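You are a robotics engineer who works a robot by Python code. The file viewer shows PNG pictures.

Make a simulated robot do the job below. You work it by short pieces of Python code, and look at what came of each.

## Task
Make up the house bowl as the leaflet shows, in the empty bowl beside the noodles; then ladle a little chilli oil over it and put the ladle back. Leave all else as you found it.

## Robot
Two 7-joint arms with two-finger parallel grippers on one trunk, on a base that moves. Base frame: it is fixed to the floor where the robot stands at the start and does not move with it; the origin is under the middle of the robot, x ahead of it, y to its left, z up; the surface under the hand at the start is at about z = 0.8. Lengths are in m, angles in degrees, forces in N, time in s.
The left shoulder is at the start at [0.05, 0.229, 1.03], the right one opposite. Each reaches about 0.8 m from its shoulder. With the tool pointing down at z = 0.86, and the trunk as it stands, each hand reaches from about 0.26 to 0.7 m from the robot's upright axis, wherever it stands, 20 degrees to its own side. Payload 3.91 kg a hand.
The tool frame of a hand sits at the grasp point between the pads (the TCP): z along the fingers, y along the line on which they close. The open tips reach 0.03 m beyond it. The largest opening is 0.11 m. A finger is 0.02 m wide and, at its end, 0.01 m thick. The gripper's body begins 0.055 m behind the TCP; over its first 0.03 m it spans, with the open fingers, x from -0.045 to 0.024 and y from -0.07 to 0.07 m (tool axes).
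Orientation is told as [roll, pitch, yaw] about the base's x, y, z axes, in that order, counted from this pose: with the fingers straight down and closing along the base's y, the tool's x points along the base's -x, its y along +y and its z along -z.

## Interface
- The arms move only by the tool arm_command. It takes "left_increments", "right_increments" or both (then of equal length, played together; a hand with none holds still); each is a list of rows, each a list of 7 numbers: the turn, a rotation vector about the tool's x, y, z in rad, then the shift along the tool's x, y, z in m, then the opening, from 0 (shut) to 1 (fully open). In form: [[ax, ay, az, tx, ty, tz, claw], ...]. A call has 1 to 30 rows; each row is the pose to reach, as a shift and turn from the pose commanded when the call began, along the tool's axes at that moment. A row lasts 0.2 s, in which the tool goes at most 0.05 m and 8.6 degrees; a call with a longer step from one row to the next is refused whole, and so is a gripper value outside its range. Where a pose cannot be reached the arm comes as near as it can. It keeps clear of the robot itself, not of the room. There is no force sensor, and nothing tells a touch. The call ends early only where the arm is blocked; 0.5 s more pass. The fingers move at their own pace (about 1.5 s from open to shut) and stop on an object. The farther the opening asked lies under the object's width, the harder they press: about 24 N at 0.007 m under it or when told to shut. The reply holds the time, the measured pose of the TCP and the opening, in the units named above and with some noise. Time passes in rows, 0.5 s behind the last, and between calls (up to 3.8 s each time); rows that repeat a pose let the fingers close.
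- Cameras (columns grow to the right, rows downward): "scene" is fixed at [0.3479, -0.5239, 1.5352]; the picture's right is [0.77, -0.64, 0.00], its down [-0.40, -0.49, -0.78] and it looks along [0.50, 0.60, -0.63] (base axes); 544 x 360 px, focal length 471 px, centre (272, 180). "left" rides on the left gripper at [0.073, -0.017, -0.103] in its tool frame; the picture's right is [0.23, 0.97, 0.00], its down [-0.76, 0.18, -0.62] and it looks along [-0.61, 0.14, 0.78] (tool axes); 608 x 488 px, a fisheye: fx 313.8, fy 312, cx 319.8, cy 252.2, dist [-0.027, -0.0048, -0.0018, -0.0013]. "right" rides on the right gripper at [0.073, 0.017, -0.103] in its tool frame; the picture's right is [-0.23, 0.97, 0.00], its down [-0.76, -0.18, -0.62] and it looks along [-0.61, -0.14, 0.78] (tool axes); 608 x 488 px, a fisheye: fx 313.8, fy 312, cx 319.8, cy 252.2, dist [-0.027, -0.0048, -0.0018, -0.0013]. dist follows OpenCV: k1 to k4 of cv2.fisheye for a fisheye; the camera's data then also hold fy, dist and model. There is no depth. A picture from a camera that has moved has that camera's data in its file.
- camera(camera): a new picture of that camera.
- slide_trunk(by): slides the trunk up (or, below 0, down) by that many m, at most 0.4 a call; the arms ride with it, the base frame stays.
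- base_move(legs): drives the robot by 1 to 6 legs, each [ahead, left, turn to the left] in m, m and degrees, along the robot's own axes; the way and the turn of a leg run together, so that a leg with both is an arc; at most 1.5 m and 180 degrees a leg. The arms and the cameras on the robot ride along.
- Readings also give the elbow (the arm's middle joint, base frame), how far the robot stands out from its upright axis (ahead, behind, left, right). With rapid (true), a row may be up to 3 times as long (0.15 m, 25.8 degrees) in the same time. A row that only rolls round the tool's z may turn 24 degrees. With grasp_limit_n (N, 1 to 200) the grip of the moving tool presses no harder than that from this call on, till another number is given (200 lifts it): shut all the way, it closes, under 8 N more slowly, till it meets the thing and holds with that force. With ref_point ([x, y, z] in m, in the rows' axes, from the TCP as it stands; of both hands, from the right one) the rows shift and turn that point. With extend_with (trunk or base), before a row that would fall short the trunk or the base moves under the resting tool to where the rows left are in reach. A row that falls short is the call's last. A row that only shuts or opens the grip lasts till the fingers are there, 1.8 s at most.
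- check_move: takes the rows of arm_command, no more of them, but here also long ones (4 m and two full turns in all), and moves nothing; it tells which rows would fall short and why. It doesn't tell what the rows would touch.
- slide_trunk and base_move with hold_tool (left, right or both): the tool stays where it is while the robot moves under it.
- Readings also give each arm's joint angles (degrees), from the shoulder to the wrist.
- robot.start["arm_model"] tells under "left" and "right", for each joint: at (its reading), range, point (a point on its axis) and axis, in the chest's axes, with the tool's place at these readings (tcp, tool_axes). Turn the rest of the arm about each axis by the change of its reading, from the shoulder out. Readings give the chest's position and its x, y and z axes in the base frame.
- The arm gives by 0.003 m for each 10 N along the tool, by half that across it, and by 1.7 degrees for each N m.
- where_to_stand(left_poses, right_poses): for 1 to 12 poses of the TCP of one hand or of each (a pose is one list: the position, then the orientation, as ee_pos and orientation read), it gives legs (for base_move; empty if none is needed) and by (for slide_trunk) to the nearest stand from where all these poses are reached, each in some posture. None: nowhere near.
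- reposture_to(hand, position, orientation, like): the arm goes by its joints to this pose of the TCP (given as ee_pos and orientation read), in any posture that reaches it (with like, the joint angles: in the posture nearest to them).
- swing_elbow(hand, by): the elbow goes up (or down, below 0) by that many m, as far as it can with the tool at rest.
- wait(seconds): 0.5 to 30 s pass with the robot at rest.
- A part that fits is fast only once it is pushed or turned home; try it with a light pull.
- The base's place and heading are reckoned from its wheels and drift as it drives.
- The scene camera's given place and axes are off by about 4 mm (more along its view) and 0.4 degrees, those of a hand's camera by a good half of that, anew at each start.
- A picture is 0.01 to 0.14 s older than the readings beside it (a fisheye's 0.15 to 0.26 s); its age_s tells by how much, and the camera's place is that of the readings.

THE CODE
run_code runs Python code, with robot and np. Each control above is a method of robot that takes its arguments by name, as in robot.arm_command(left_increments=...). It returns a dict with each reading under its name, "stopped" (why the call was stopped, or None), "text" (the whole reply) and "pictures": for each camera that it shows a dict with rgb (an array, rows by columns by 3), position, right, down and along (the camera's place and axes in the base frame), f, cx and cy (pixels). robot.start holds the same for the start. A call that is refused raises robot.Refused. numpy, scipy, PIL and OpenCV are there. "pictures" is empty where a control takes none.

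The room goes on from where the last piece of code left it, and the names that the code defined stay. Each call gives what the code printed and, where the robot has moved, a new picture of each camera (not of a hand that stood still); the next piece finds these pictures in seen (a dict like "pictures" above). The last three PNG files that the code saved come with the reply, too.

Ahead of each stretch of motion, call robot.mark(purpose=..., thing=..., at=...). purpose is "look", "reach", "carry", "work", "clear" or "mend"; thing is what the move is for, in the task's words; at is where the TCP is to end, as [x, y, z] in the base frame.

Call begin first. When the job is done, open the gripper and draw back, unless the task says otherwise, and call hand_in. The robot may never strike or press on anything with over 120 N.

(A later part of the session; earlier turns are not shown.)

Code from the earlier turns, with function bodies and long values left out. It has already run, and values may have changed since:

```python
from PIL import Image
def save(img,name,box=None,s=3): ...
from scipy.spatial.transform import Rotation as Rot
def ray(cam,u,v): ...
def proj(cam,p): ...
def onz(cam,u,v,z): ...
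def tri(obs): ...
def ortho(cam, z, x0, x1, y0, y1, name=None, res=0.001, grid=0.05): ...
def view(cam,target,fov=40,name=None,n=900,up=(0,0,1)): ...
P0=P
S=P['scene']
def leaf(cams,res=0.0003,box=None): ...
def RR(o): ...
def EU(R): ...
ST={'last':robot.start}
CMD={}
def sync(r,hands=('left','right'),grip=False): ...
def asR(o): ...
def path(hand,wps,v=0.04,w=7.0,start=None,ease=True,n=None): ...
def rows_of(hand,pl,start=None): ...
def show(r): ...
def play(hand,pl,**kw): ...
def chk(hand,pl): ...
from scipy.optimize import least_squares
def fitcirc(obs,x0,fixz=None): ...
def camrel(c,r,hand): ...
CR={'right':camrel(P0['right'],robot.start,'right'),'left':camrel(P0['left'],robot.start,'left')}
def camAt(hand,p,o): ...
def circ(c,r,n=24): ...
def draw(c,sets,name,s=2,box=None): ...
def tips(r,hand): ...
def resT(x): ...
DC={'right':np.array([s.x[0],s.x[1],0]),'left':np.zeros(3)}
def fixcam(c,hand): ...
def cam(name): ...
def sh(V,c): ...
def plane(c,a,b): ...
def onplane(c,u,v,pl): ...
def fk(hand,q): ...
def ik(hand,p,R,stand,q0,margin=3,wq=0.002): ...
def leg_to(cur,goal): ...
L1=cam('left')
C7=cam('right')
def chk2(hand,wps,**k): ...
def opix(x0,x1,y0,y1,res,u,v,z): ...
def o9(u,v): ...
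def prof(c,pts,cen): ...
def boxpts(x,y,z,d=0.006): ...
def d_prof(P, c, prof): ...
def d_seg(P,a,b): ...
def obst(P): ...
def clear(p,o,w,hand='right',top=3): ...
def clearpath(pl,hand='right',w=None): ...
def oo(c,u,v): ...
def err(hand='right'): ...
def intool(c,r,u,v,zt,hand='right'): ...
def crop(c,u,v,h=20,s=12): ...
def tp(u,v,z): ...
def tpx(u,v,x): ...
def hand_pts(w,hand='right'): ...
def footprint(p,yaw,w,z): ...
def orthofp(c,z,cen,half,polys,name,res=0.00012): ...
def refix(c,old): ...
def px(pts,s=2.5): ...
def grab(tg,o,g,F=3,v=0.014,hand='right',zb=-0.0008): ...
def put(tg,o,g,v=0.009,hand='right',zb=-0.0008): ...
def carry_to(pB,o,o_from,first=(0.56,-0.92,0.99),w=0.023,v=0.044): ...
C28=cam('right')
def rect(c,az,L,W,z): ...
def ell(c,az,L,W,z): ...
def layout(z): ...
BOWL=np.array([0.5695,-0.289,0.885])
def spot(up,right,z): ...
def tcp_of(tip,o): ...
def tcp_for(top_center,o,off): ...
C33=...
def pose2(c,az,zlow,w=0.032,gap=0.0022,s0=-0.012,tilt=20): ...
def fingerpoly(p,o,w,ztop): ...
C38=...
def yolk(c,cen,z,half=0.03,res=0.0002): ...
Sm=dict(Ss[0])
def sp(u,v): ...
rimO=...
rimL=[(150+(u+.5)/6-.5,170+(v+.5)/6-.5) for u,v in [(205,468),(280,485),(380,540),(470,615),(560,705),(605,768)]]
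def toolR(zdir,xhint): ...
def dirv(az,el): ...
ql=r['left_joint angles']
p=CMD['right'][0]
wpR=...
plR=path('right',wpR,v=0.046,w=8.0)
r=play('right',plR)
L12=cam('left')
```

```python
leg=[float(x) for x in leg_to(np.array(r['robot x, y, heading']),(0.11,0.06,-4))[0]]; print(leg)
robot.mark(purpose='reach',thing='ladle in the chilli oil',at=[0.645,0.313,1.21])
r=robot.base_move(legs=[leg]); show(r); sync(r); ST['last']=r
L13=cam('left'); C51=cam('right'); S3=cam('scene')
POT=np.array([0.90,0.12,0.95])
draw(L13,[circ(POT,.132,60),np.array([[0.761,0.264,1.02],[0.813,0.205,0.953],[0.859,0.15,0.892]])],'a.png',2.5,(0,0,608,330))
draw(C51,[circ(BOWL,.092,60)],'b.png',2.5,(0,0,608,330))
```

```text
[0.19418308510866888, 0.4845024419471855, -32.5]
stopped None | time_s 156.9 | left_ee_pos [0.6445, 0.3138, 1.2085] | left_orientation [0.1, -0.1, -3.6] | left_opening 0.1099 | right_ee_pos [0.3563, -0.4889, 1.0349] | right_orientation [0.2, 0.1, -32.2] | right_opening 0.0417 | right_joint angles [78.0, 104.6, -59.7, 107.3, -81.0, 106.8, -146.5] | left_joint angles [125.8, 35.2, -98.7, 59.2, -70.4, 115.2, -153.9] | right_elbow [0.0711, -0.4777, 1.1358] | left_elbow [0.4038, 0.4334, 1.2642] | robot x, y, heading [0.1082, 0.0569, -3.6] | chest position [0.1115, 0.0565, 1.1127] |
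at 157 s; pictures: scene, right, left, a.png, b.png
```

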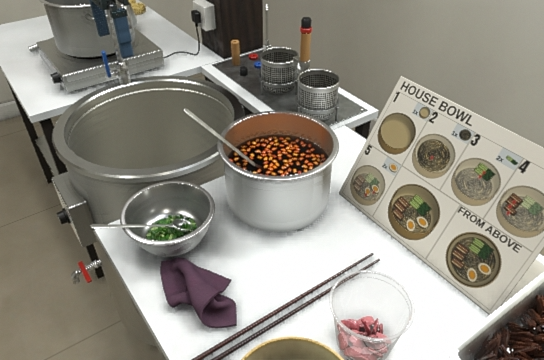

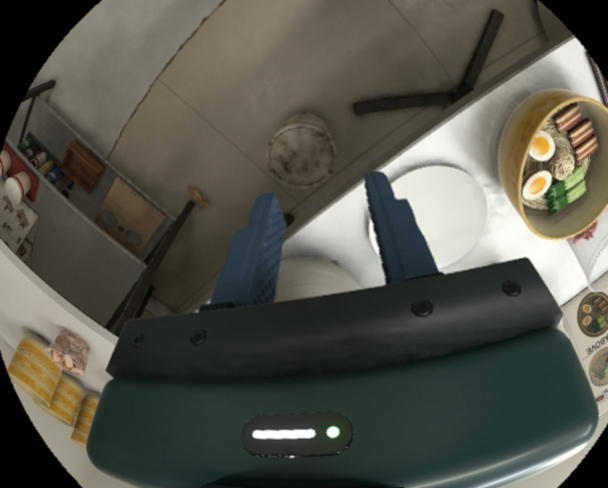

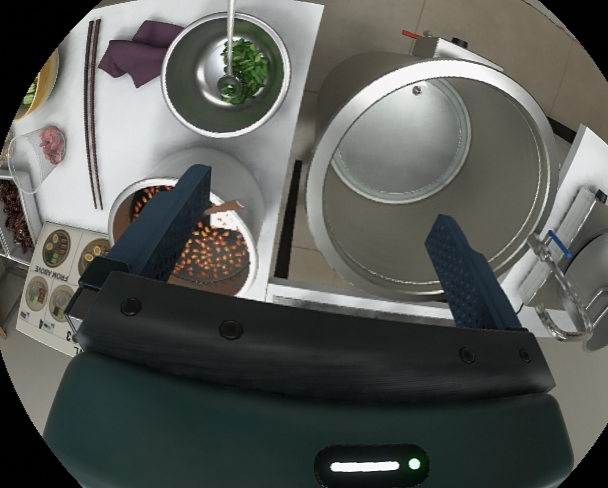

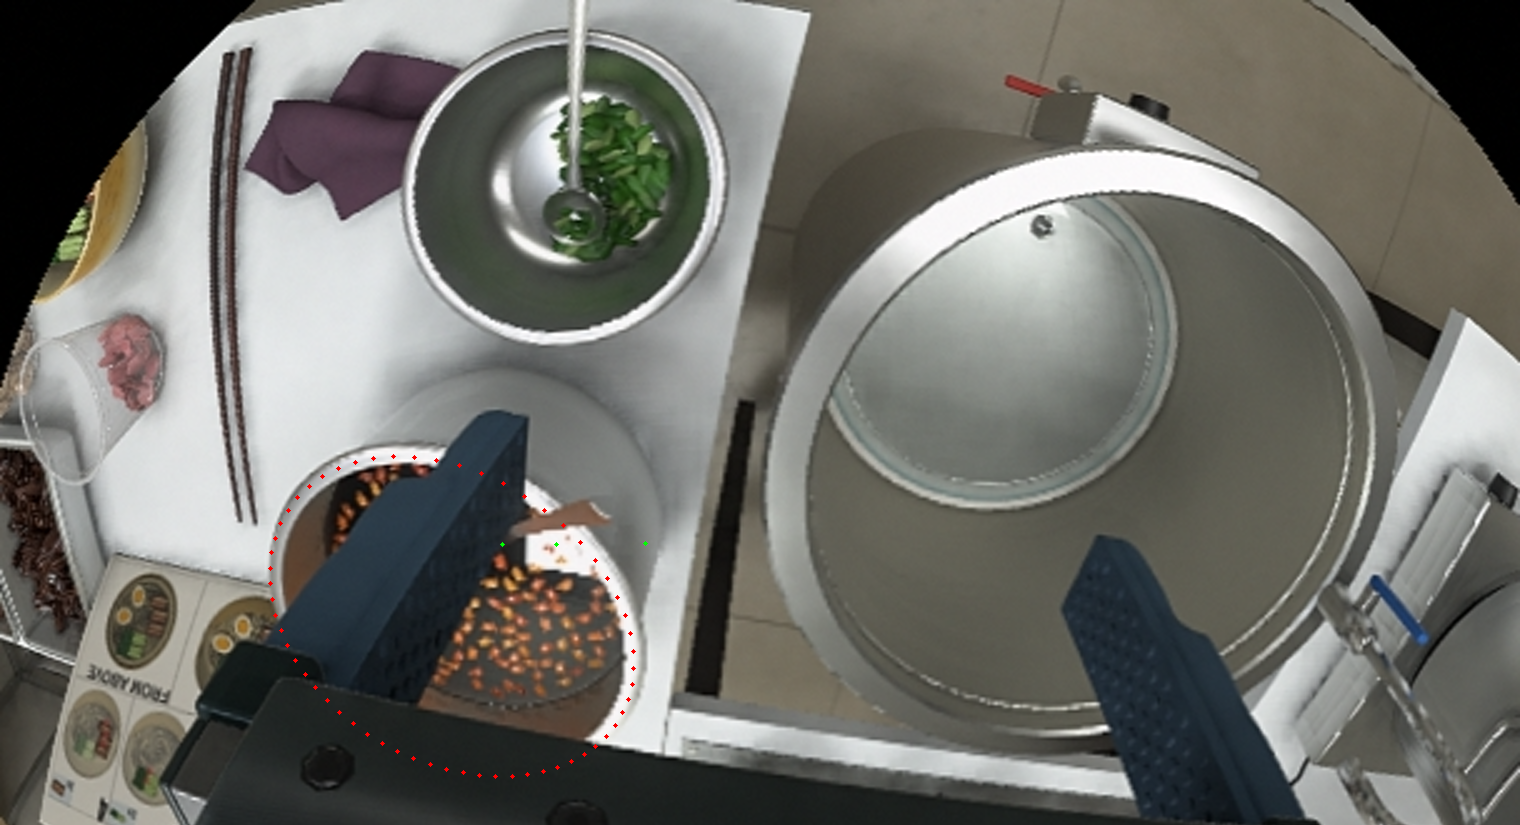

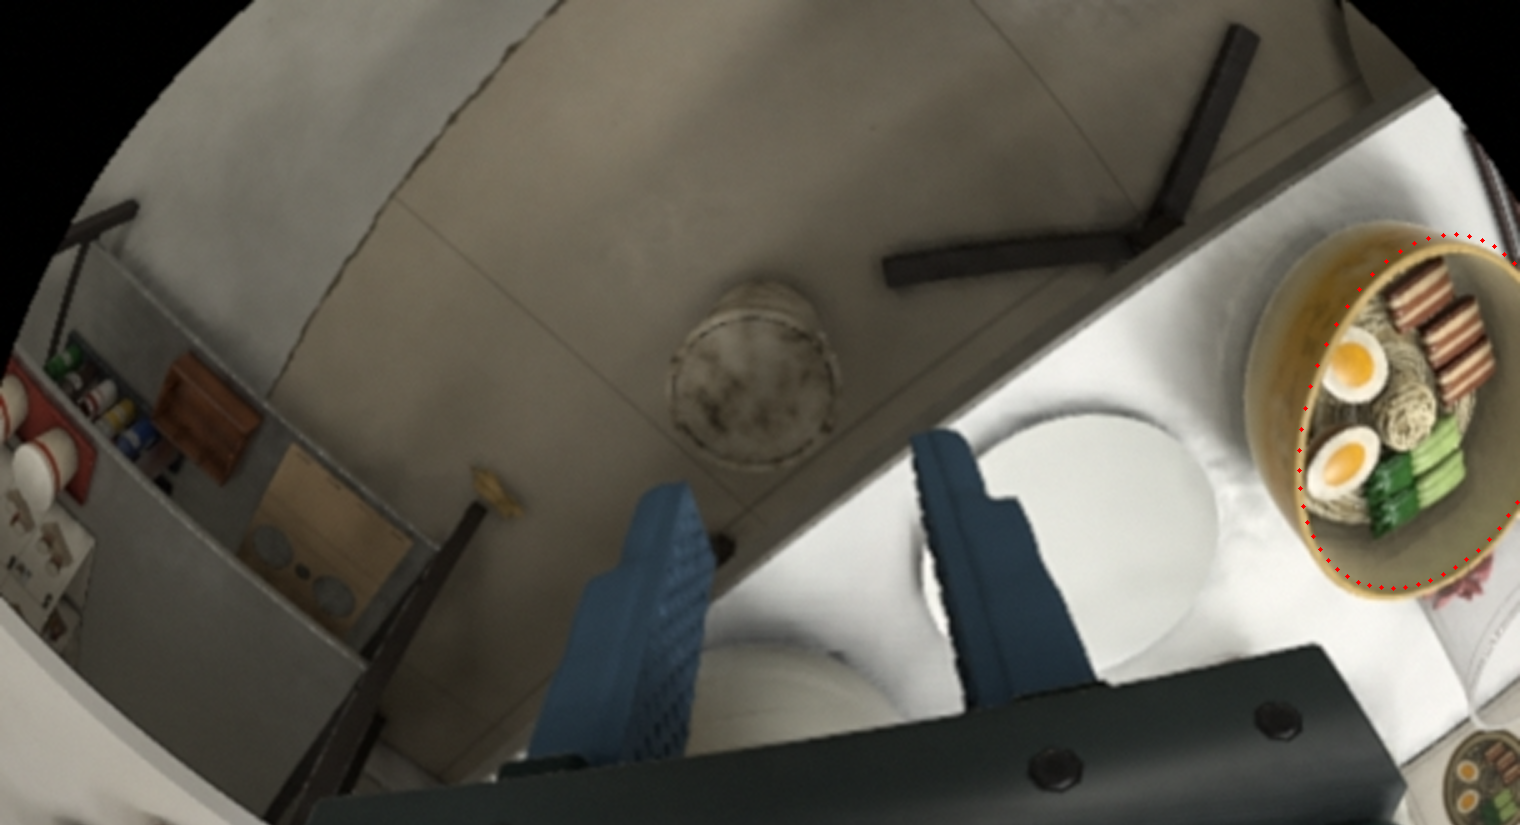

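```python
print(S3['position'],S['position'])
Ls=[cam('left') for i in range(4)]; Lm=dict(Ls[0]); Lm['rgb']=np.mean([s['rgb'].astype(float) for s in Ls],0)
V20=view(Lm,(0.80,0.2,0.97),22,'a.png',1000)
V21=view(Lm,(0.89,0.12,0.93),40,'b.png',1000)
V22=view(Sm,(0.81,0.205,0.96),13,'c.png',1000)
```

```text
[ 0.348  -0.5239  1.5352] [ 0.3479 -0.5239  1.5352]
at 157 s; pictures: a.png, b.png, c.png
```

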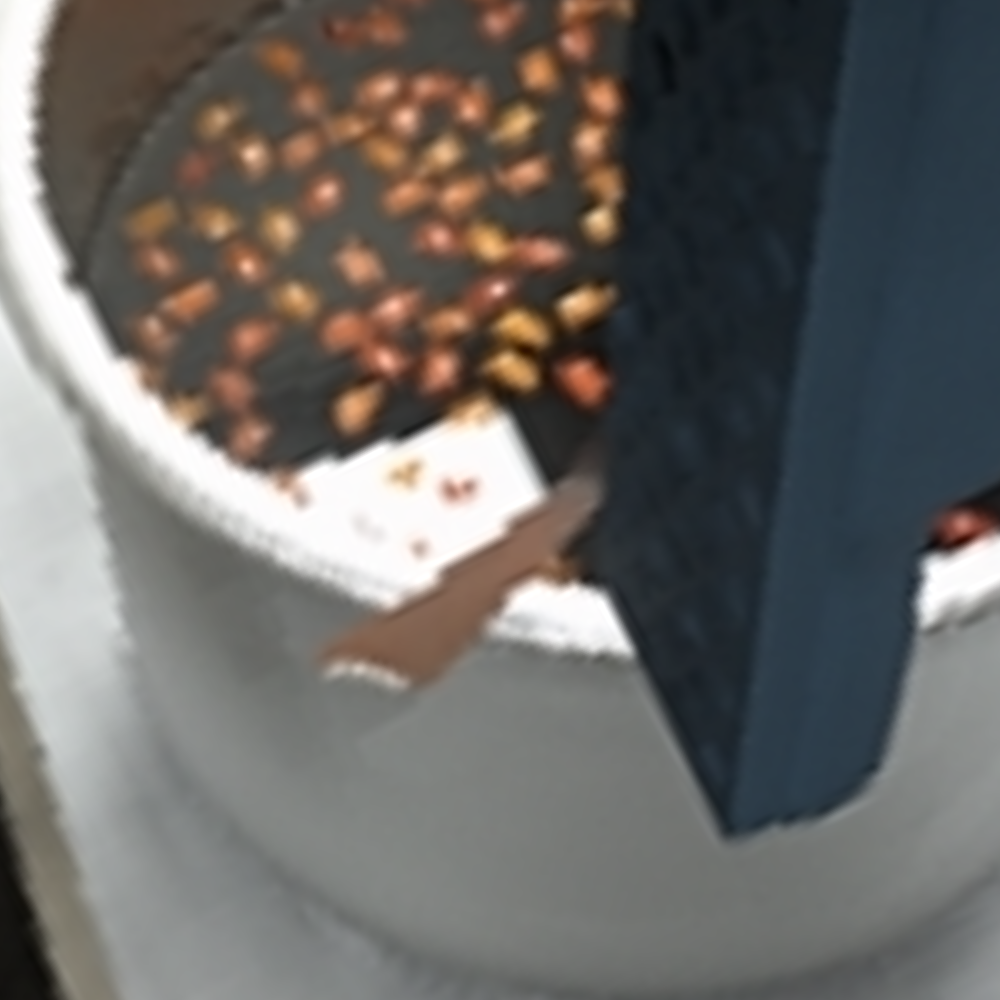

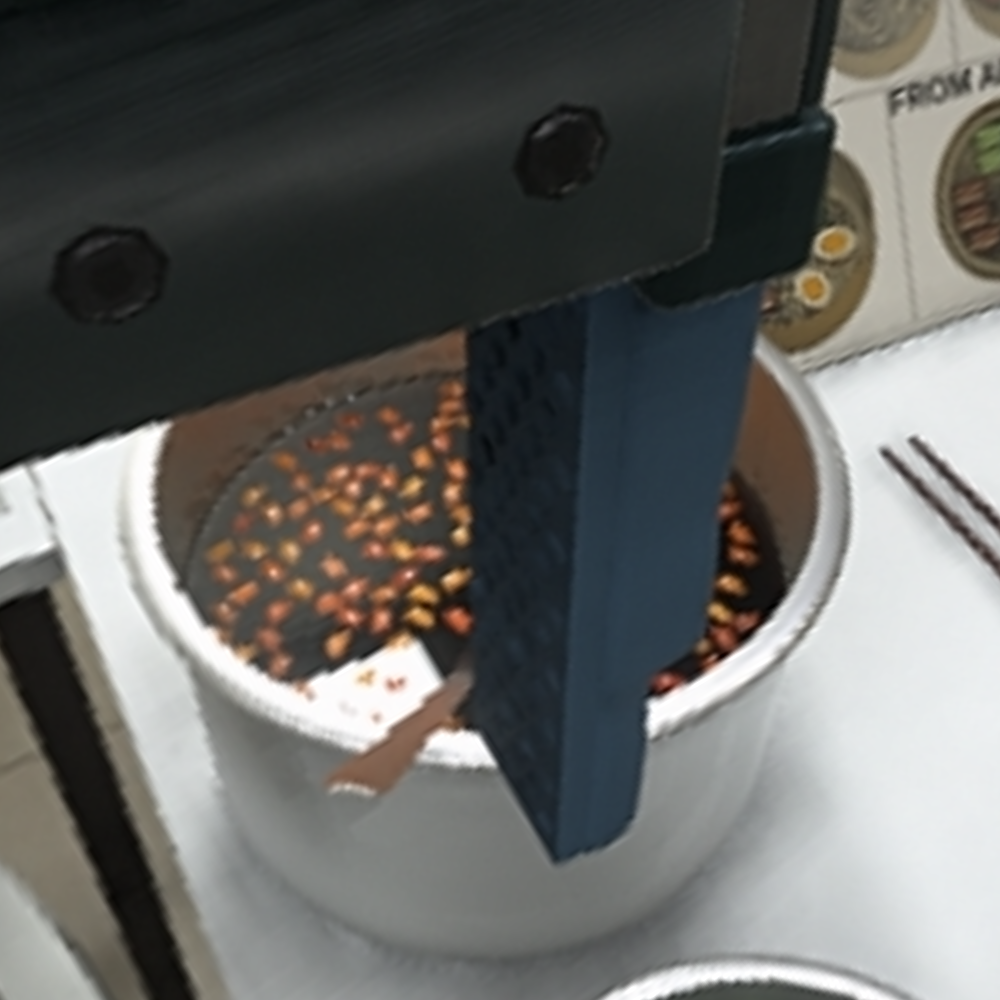

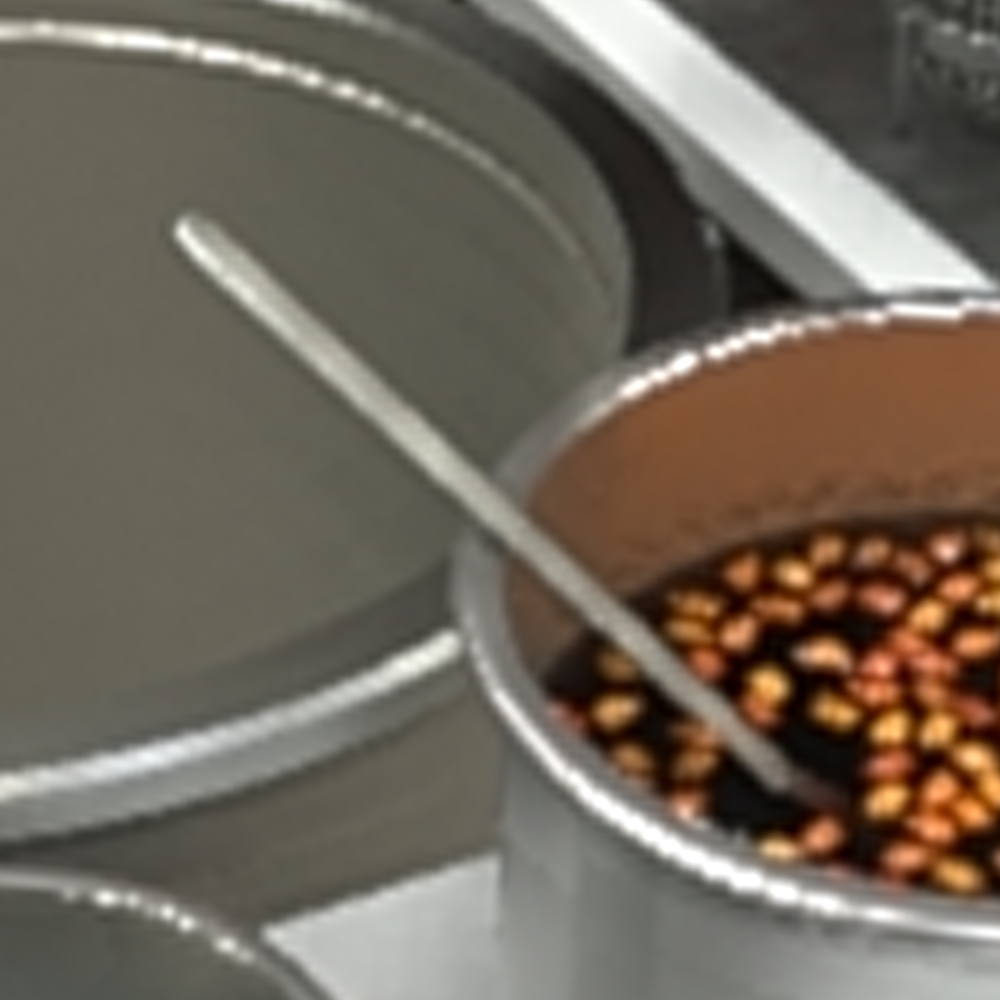

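```python
A=np.vstack([np.hstack([crop(Lm,203,180),crop(Lm,437,230),crop(Lm,98,200)]),np.hstack([crop(Lm,95,28),crop(Lm,318,18),crop(Lm,238,205)])]); Image.fromarray(A).save('a.png')
A=np.vstack([np.hstack([crop(Sm,372,258),crop(Sm,225,310),crop(Sm,95,225)]),np.hstack([crop(S3,125,45),crop(Lm,118,70),crop(Sm,340,190)])]); Image.fromarray(A).save('b.png')
ortho(Lm,0.8,0.45,1.05,-0.35,0.35,'c.png',res=0.0006,grid=0.05);
```

```text
at 157 s; pictures: a.png, b.png, c.png
```

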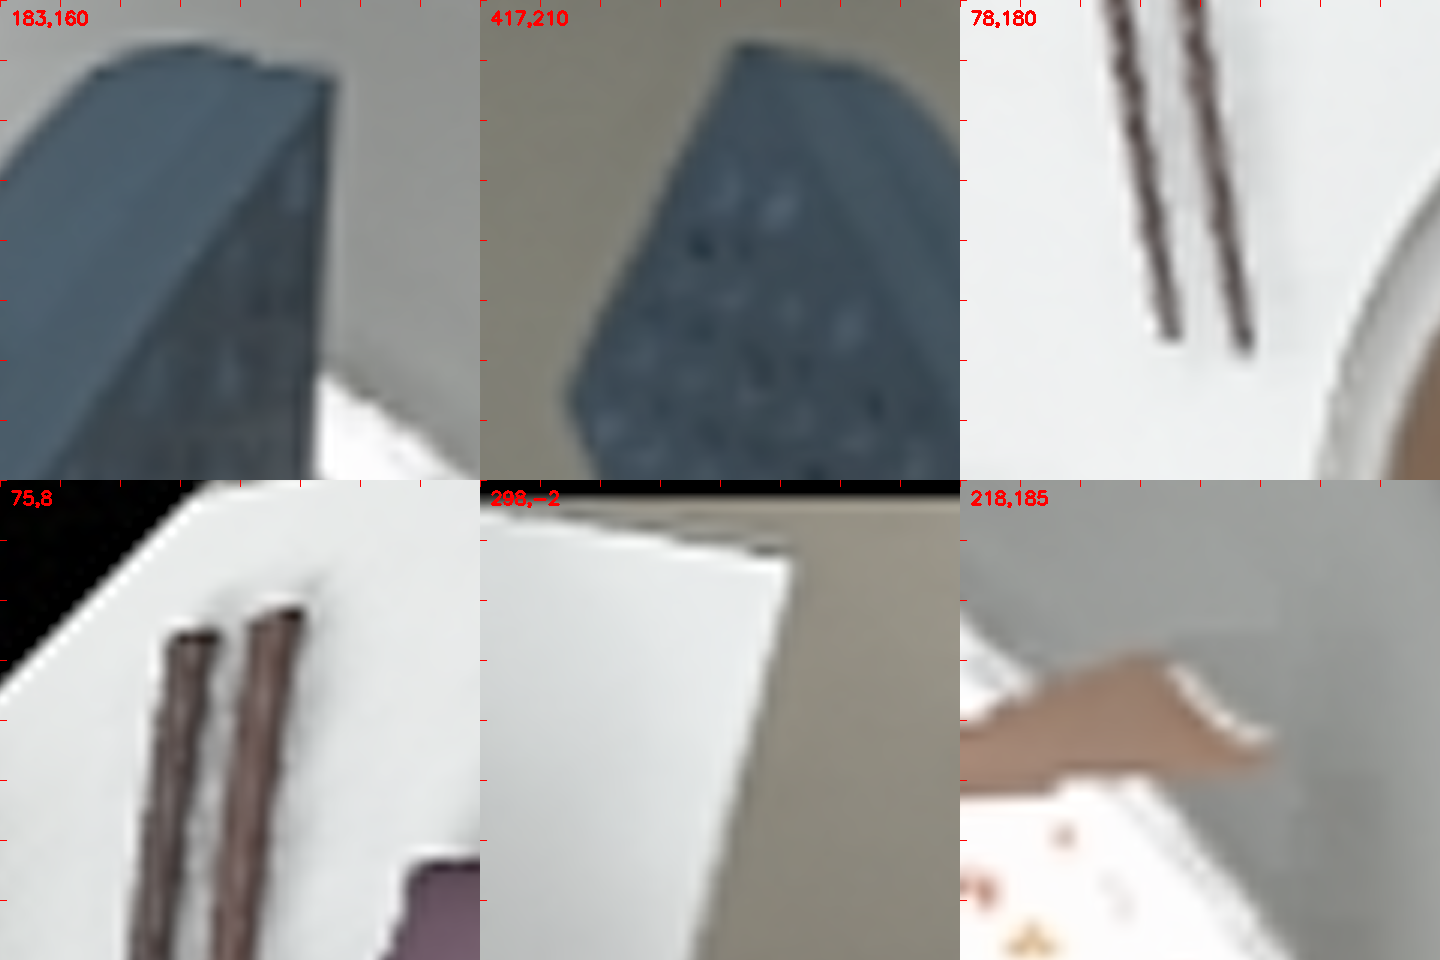

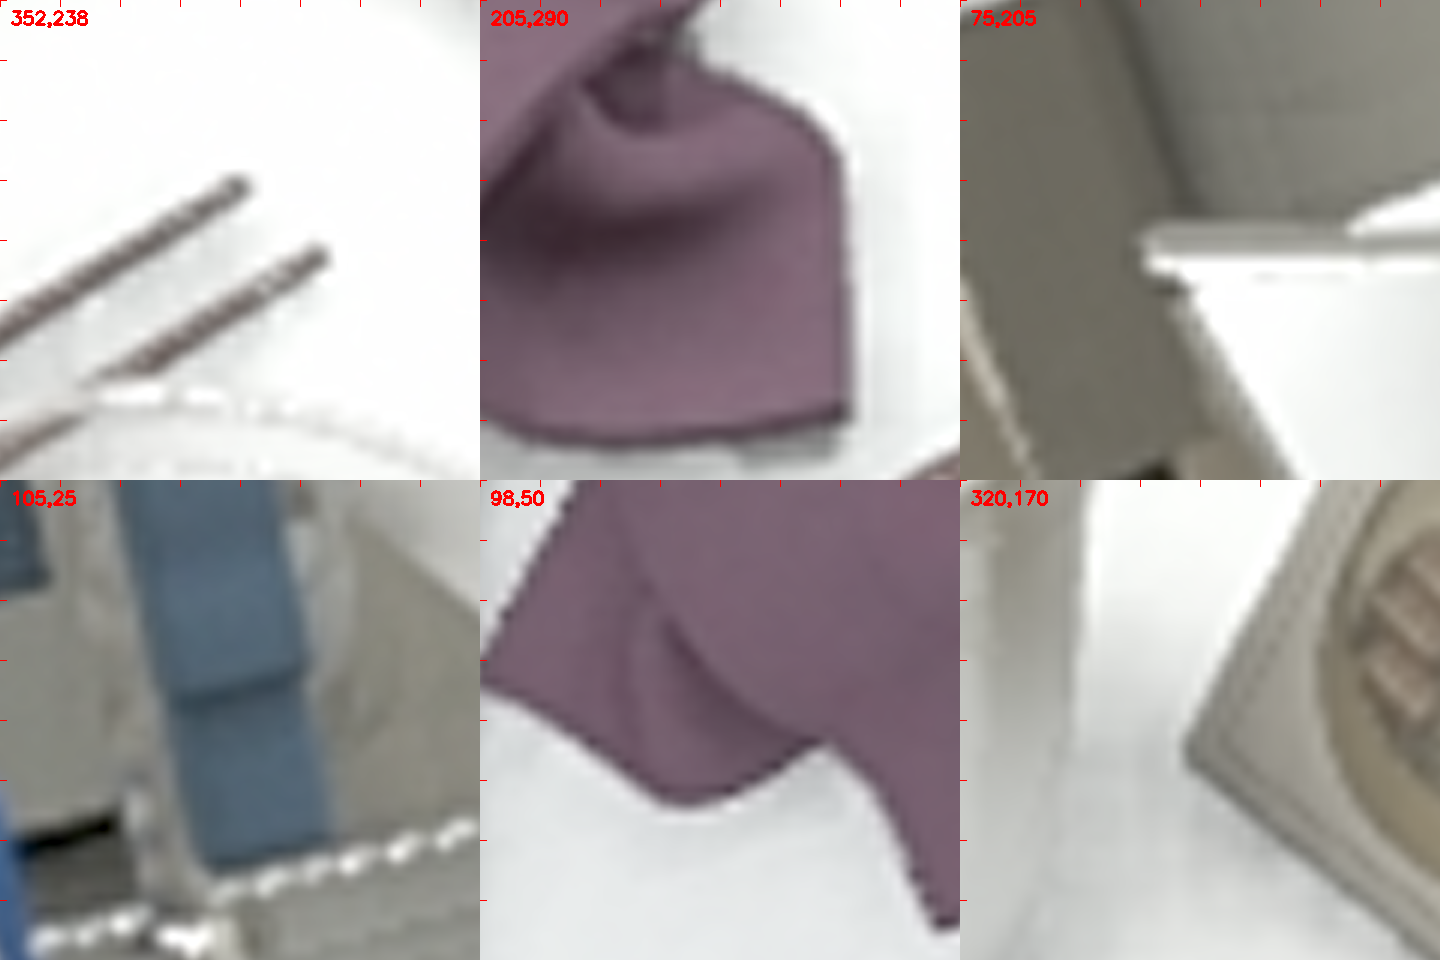

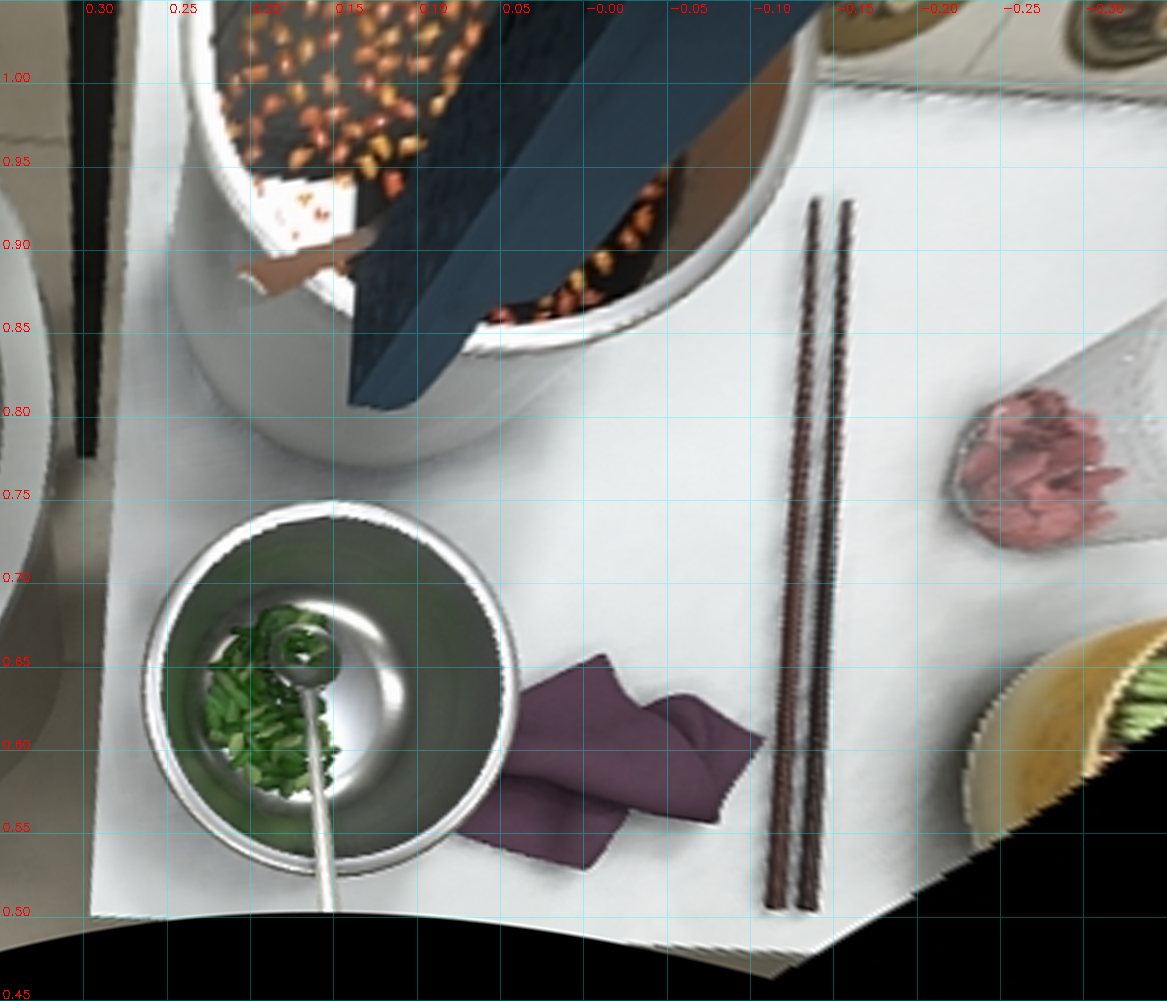

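```python
# left camera against finger tips
cl=dict(P0['left']); cl.update(position=CR['left']['position'],right=CR['left']['right'],down=CR['left']['down'],along=CR['left']['along'])
def tpl(u,v,z):
    d=ray(cl,u,v)[0]; return cl['position']+d*(z-cl['position'][2])/d[2]
T=np.array([tpl(*q,0.032) for q in [(210.9,166.3),(438.3,213.5),(424.0,243.0)]]); print(np.round(T,4))
DC['left']=np.array([-((T[0,0]+T[1,0])/2+T[2,0])/2,-(T[0,1]+(T[1,1]+T[2,1])/2)/2,0]); print(DC['left'])
Lf=fixcam(Lm,'left')
def shv(V,c): V=dict(V); V['position']=c['position']; return V
V20f,V21f=shv(V20,Lf),shv(V21,Lf)
def adj(c,x):
    c=dict(c); Rm=Rot.from_rotvec(x[3:6]).as_matrix(); c['position']=c['position']+x[:3]
    for k in ('right','down','along'): c[k]=Rm@c[k]
    return c
feats=[((101.75,209.3),(372.6,253.3),0.802,0.003),((95.7,208.6),(379.1,259.2),0.802,0.003),((98.0,67.1),(235.8,324.8),0.808,0.01),((136.5,87.5),(230.5,279.3),0.81,0.01),((239.5,204.2),tuple(proj(Sm,V22['position']+ray(V22,187,225)[0])),1.03,0.1)]
rimV21=[(135,430),(118,520),(150,620),(230,700),(320,748),(460,770),(660,735),(750,680),(820,600),(850,510),(830,410),(770,335)]
pl_=np.array(r['left_ee_pos']); Rl_=RR(r['left_orientation']); ftip=pl_+Rl_@[0,-0.063,0.031]
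def resS(x):
    Sa=adj(Sm,x); out=list(x[:3]/0.006)+list(x[3:6]/0.008)
    for i,(a,b,z,sz) in enumerate(feats):
        q=x[10+3*i:13+3*i]; out+=list((proj(Lf,q)-a)/0.7)+list((proj(Sa,q)-b)/0.7)+[(q[2]-z)/sz]
    out+=list((proj(Sa,ftip)-[127.5,56.8])/1.2)
    for c,pts in ((Sa,rimO),(V21f,rimV21)):
        pts=np.array(pts); q=onz(c,pts[:,0],pts[:,1],x[8]); out+=list((np.hypot(q[:,0]-x[6],q[:,1]-x[7])-x[9])/0.003)
    return np.array(out)
x0=np.r_[np.zeros(6),0.9,0.12,0.95,0.13,np.concatenate([onz(Lf,*f[0],f[2]) for f in feats])]
s=least_squares(resS,x0,x_scale=0.01); xs=s.x; print(np.round(xs,4),np.round(np.abs(s.fun).max(),1))
Sa=adj(Sm,xs); V22a=adj(V22,xs); POT=xs[6:9].copy(); RPOT=xs[9]
for z in (0.885,0.89,0.895,0.9): print('liq',z,fitcirc([(Sa,[sp(*q) for q in [(410,470),(470,398),(580,342),(740,315),(900,335),(1030,392),(1105,470)]])],[.87,.1,.9,.1],z),fitcirc([(V21f,[(187,580),(210,510),(280,430),(360,390),(450,372),(750,495),(782,570)])],[.87,.1,.9,.1],z))
plS=plane(V22a,(187,225),(785,780))
for q in [(370,678),(440,610),(500,565),(585,490)]: print(np.round(onplane(V20f,*q,plS),4))
plL=plane(V20f,(370,678),(585,490))
E0=onplane(V22a,187,225,plL); E1=onplane(V22a,785,780,plL); d=(E0-E1)/np.linalg.norm(E0-E1); print(E0,E1,d,np.degrees(np.arctan2(d[1],d[0])),np.degrees(np.arcsin(d[2])))
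```

```text
[[ 0.0097 -0.0548  0.032 ]
 [ 0.01    0.0619  0.032 ]
 [-0.0099  0.0622  0.032 ]]
[ 4.06491571e-05 -3.61755185e-03  0.00000000e+00]
[-0.0037  0.0014  0.0026 -0.0042 -0.0065  0.0152  0.8875  0.1243  0.958
  0.132   0.9288 -0.14    0.8024  0.9279 -0.159   0.8023  0.606  -0.1045
  0.8065  0.6571 -0.0127  0.8041  0.7352  0.2435  1.04  ] 1.9
liq 0.885 (array([0.9009, 0.1383, 0.885 , 0.1192]), 0.0002) (array([0.8997, 0.1183, 0.885 , 0.1215]), 0.0006)
liq 0.89 (array([0.8967, 0.1333, 0.89  , 0.1183]), 0.0002) (array([0.8958, 0.1204, 0.89  , 0.1201]), 0.0006)
liq 0.895 (array([0.8924, 0.1282, 0.895 , 0.1174]), 0.0002) (array([0.892 , 0.1225, 0.895 , 0.1187]), 0.0006)
liq 0.9 (array([0.8881, 0.1232, 0.9   , 0.1165]), 0.0002) (array([0.8881, 0.1246, 0.9   , 0.1172]), 0.0006)
[0.7294 0.2448 1.0479]
[0.7587 0.2239 1.01  ]
[0.7792 0.2055 0.9835]
[0.8323 0.1641 0.9149]
[0.73420426 0.24105606 1.04169499] [0.84493882 0.15419205 0.8985951 ] [-0.55171029  0.43278057  0.71296335] 141.88814006230052 45.47653610788895
at 157 s; pictures: none, as the robot has not moved
```

```python
HD=d.copy(); E0=np.array([0.7347,0.2422,1.041])
pe=(HD,HD@E0)
a=onplane(V20f,322,664,pe); b=onplane(V20f,425,687,pe); w_=b-a; print(a,b,np.linalg.norm(w_),'width dir',w_/np.linalg.norm(w_))
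side=np.cross(HD,[0,0,1]); side/=np.linalg.norm(side); nrm=np.cross(side,HD); print(side,nrm,'roll',np.degrees(np.arctan2(w_@nrm,-(w_@side))))
def LR(az,el,roll=0):
    z=dirv(az,el); x=np.cross(z,[0,0,1]); return toolR(z,x)@Rot.from_euler('z',roll,degrees=True).as_matrix()
Rg=LR(-38.1,-45.5); print(np.round(Rg,3))
stand=(0.1115,0.0565,-3.6,1.1127); q=r['left_joint angles']
for p,az,el,roll in [(E0+HD*0.06,-38,-45.5,0),(E0-HD*0.035,-38,-45.5,0),(E0-HD*0.035+[0,0,0.18],-38,-45.5,0),((0.62,0.06,1.16),-48,-45,0),((0.46,-0.11,1.12),-58,-45,0),((0.45,-0.1,1.06),-58,-25,100),((0.45,-0.1,1.06),-58,-25,-100)]:
    q,e,a_,pts=ik('left',p,LR(az,el,roll),stand,q); print('  ',np.round(p,3),np.round(q),round(e,4),round(a_,1),np.round(pts[3],2),np.round(pts[5],2))
wpL=[(E0+HD*0.13+[0,0,0.01],Rot.from_matrix(Rg).as_matrix(),0.3)]
from scipy.spatial.transform import Slerp
Rm=Slerp([0,1],Rot.from_matrix([CMD['left'][1],Rg]))(0.8).as_matrix()
wpL=[(E0+HD*0.125,Rm,0.36),(E0+HD*0.055,Rg,0.28,0.03)]
chk2('left',wpL+[(E0-HD*0.035,Rg,0.28),(E0-HD*0.035+[0,0,0.18],Rg,0),((0.62,0.06,1.16),LR(-48,-45),0),((0.46,-0.11,1.12),LR(-58,-45),0),((0.45,-0.1,1.06),LR(-58,-25,80),0)])
print(len(path('left',wpL)),CMD['left'][0],wpL[0][0],wpL[1][0])
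```

```text
[0.73832075 0.24794447 1.04031484] [0.73005224 0.23753153 1.04023728] 0.013296747180629308 width dir [-0.62184397 -0.78311943 -0.00583318]
[ 0.61719875  0.78680728 -0.        ] [ 0.56096476 -0.44004009  0.7012013 ] roll -0.4766398551478546
[[-0.617 -0.561  0.552]
 [-0.787  0.44  -0.432]
 [ 0.    -0.701 -0.713]]
   [0.702 0.268 1.084] [110.  59. -98.  96. -81.  54. -87.] 0.0 0.0 [0.36 0.53 1.17] [0.6  0.35 1.22]
   [0.754 0.227 1.016] [ 102.   48. -100.   85.  -84.   45.  -87.] 0.0 0.0 [0.41 0.49 1.15] [0.65 0.31 1.15]
   [0.754 0.227 1.196] [117.  41. -93.  70. -73.  66. -93.] 0.0 0.0 [0.41 0.45 1.22] [0.65 0.31 1.33]
   [0.62 0.06 1.16] [119.  36. -93. 102. -83.  57. -63.] 0.0 0.0 [0.42 0.43 1.24] [0.53 0.16 1.29]
   [ 0.46 -0.11  1.12] [122.  10. -91. 111. -96.  55. -31.] 0.0 0.0 [0.44 0.3  1.28] [0.39 0.   1.25]
   [ 0.45 -0.1   1.06] [ 130.    7. -114.  129. -154.   44.  -74.] 0.0 0.0 [0.42 0.29 1.31] [0.36 0.05 1.14]
   [ 0.45 -0.1   1.06] [ 167.  -20. -125.  129. -161.   41. -169.] 0.0159 17.1 [0.24 0.16 1.39] [0.32 0.02 1.13]
   every row is in reach
12 [0.6445 0.3138 1.2085] [0.66573621 0.29629757 1.13012042] [0.70435593 0.26600293 1.08021298]
at 157 s; pictures: scene
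```

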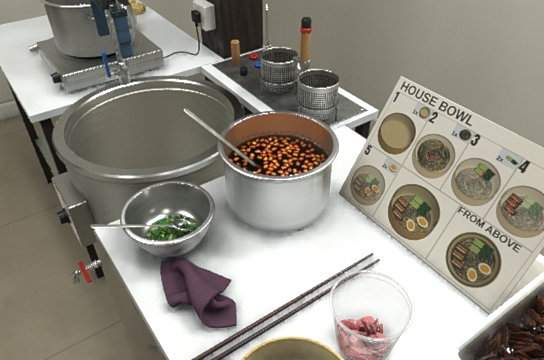

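```python
robot.mark(purpose='reach',thing='ladle in the chilli oil',at=list(map(float,E0-HD*0.035)))
r=play('left',path('left',wpL))
L14=cam('left'); S4=adj(cam('scene'),xs)
hl=np.array([E0-HD*t for t in np.arange(0,0.21,0.02)])
draw(L14,[hl,circ(POT,RPOT,60)],'a.png',2.5,(0,0,608,330))
draw(S4,[hl,tips(r,'left')],'b.png',6,(90,20,290,200))
```

```text
left t 159.9 [0.706, 0.2646, 1.0793] [-44.4, 0.3, 51.6] open 0.0306 err [ 0.0016 -0.0014 -0.0009] 0.4 q [111.7, 58.3, -100.9, 95.2, -79.4, 52.2, -87.7] chest z 1.1137
at 160 s; pictures: scene, left, a.png, b.png
```

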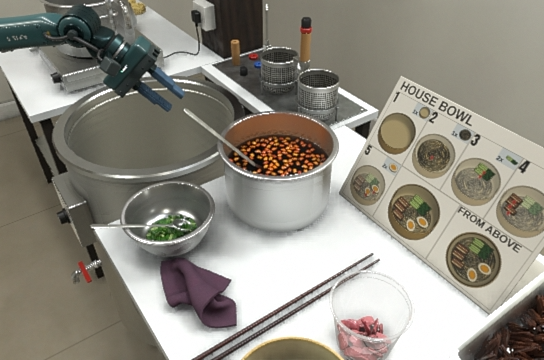

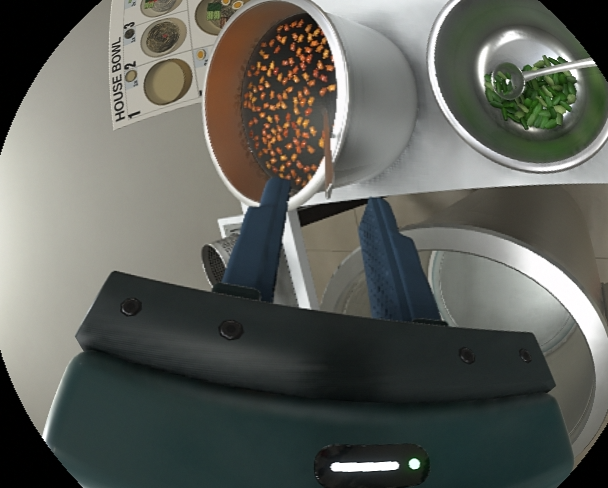

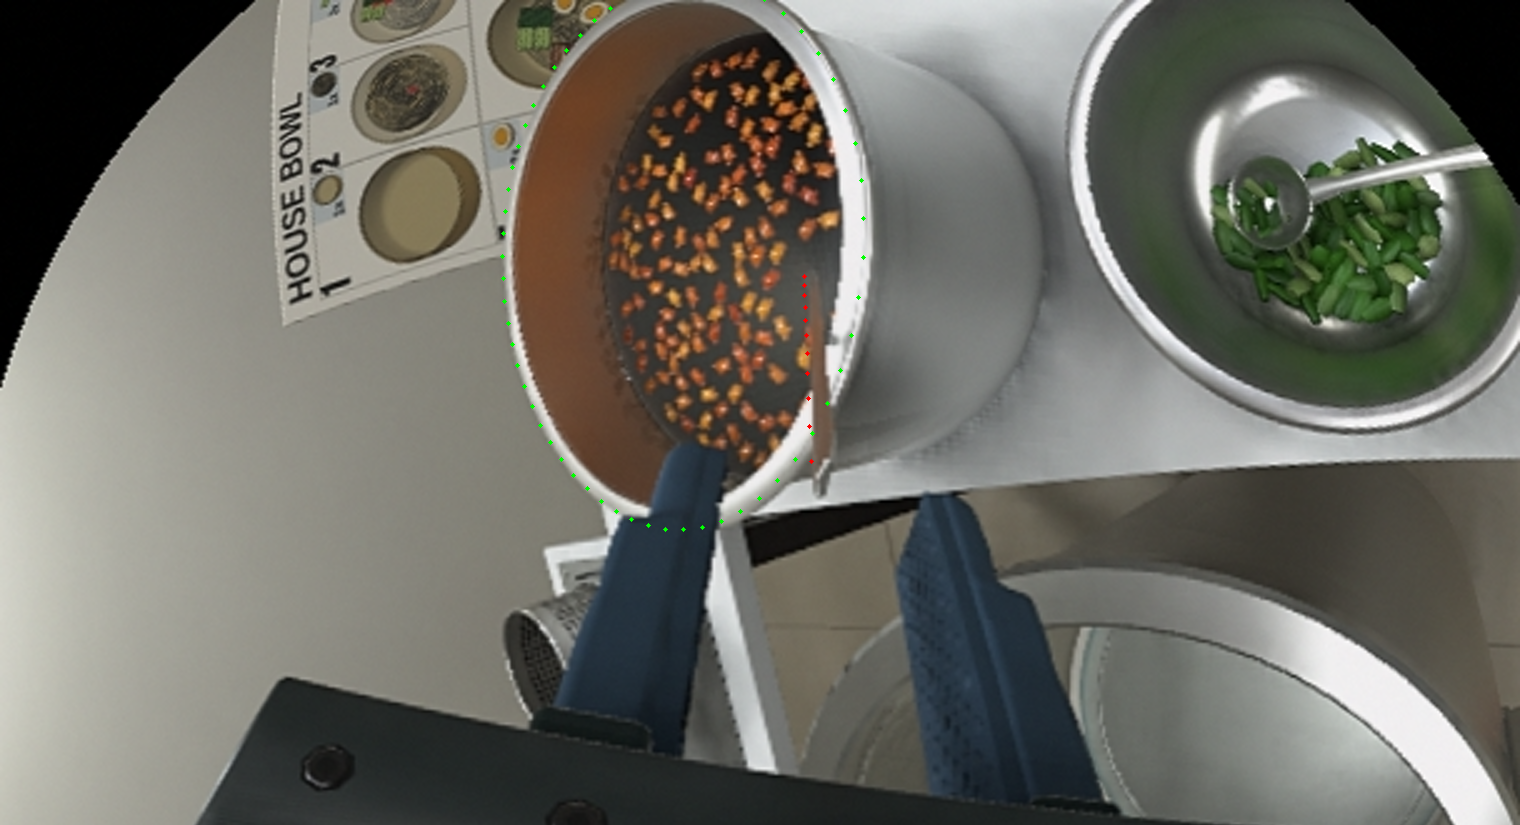

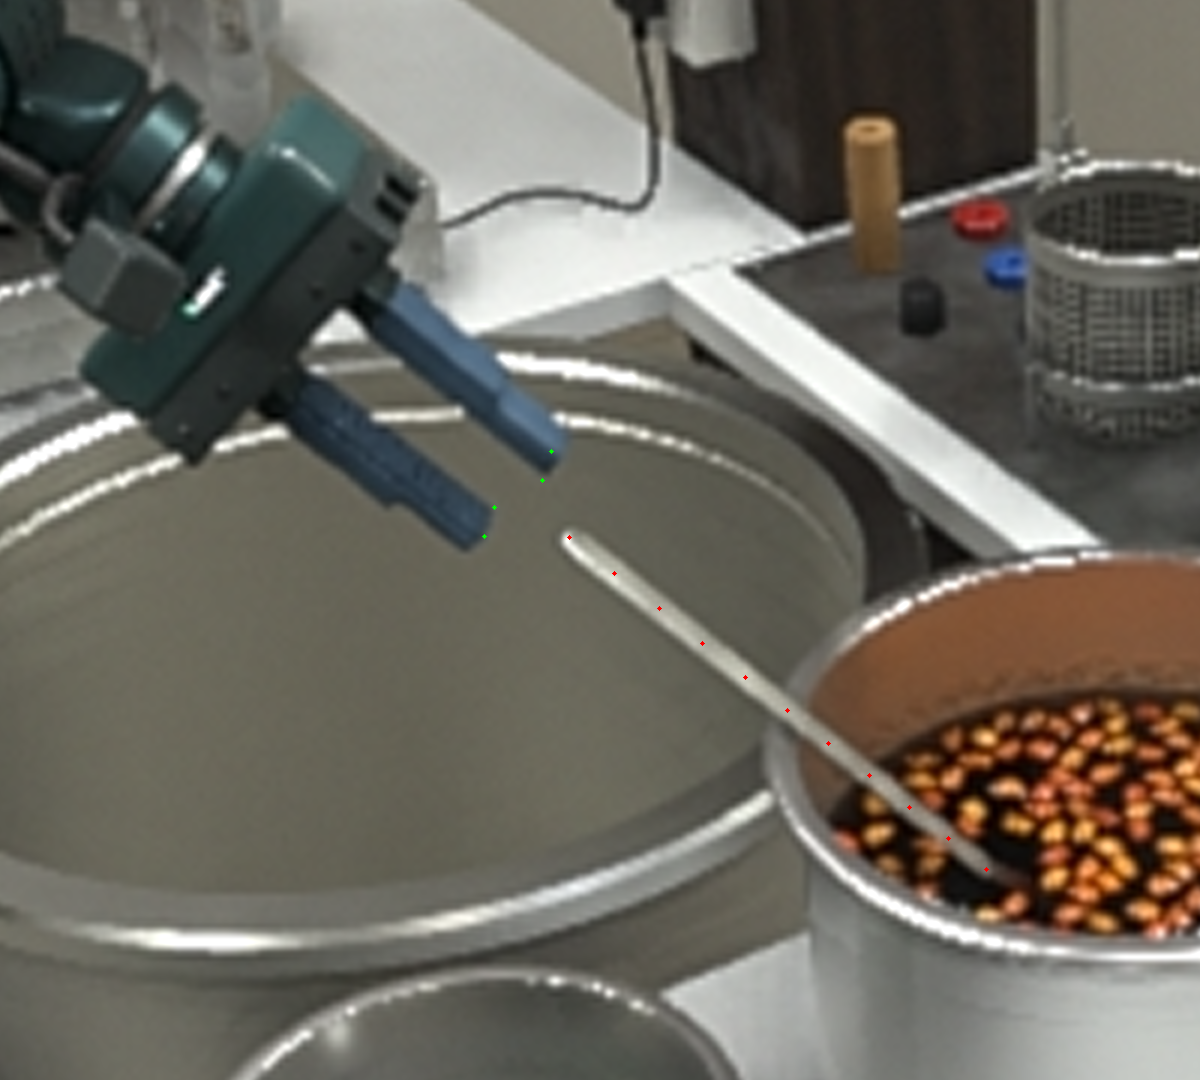

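```python
Image.fromarray(np.hstack([crop(L14,328,180,25,12),crop(L14,326,120,25,12)])).save('a.png')
def pp(u,v): return ((u+.5)/2.5-.5,(v+.5)/2.5-.5)
pe_,e=tri([(L14,*pp(822,477)),(Lf,239.5,204.2)]); print(pe_,e)
pe3,e=tri([(L14,*pp(822,477)),(Lf,239.5,204.2),(S4,*feats[4][1])]); print(pe3,e)
print(tri([(L14,*pp(813,278)),(V20f,585,490),(V22a,785,780)]),tri([(L14,*pp(813,278)),(V22a,785,780)]))
pn=np.array(r['left_ee_pos']); Rn=RR(r['left_orientation'])
for q in (pe_,pe3,tri([(L14,*pp(813,278)),(V22a,785,780)])[0],tri([(L14,*pp(813,278)),(V20f,585,490),(V22a,785,780)])[0]): print(np.round(Rn.T@(q-pn),4))
```

```text
[0.73275675 0.24510846 1.04217222] [2.7 1.4]
[0.73556136 0.24471997 1.03905656] [3.1 1.4 0.3]
(array([0.84572711, 0.15711798, 0.89458687]), array([1.6, 0.5, 7.7])) (array([0.84565934, 0.15704011, 0.89466365]), array([1.6, 7.7]))
[-0.0015  0.0023  0.0497]
[-0.003   0.0028  0.0536]
[-0.0034  0.0032  0.2552]
[-0.0035  0.0033  0.2553]
at 160 s; pictures: a.png
```

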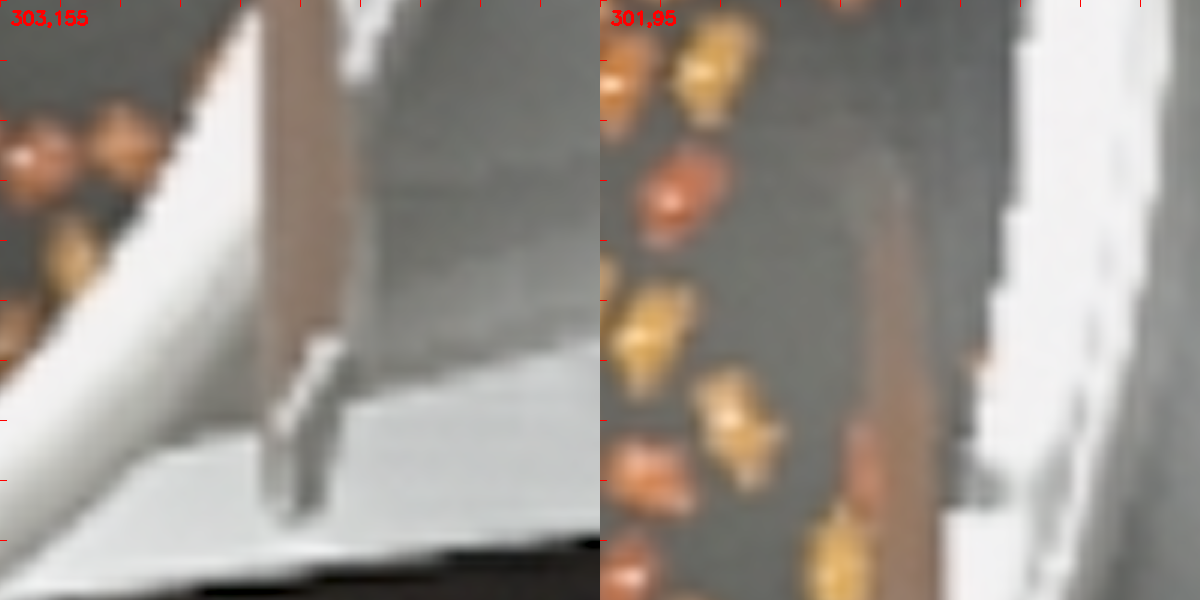

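```python
p,R,g=CMD['left']
tg=p+R@[-0.0027,0.0027,0.088]
r=play('left',path('left',[(p+R@[-0.0027,0.0027,0.035],R,0.25,0.025),(tg,R,0.16,0.022)]),grasp_limit_n=200)
L15=cam('left'); S5=adj(cam('scene'),xs)
save(L15['rgb'],'a.png',(230,90,430,340),4.5)
draw(S5,[tips(r,'left')],'b.png',7,(130,50,290,190))
```

```text
left t 161.6 [0.754, 0.2312, 1.0148] [-44.6, 0.3, 51.7] open 0.0182 err [ 0.001  -0.0001 -0.0008] 0.4 q [102.4, 48.8, -102.0, 85.2, -82.1, 43.6, -88.9] chest z 1.1137
at 162 s; pictures: scene, left, a.png, b.png
```

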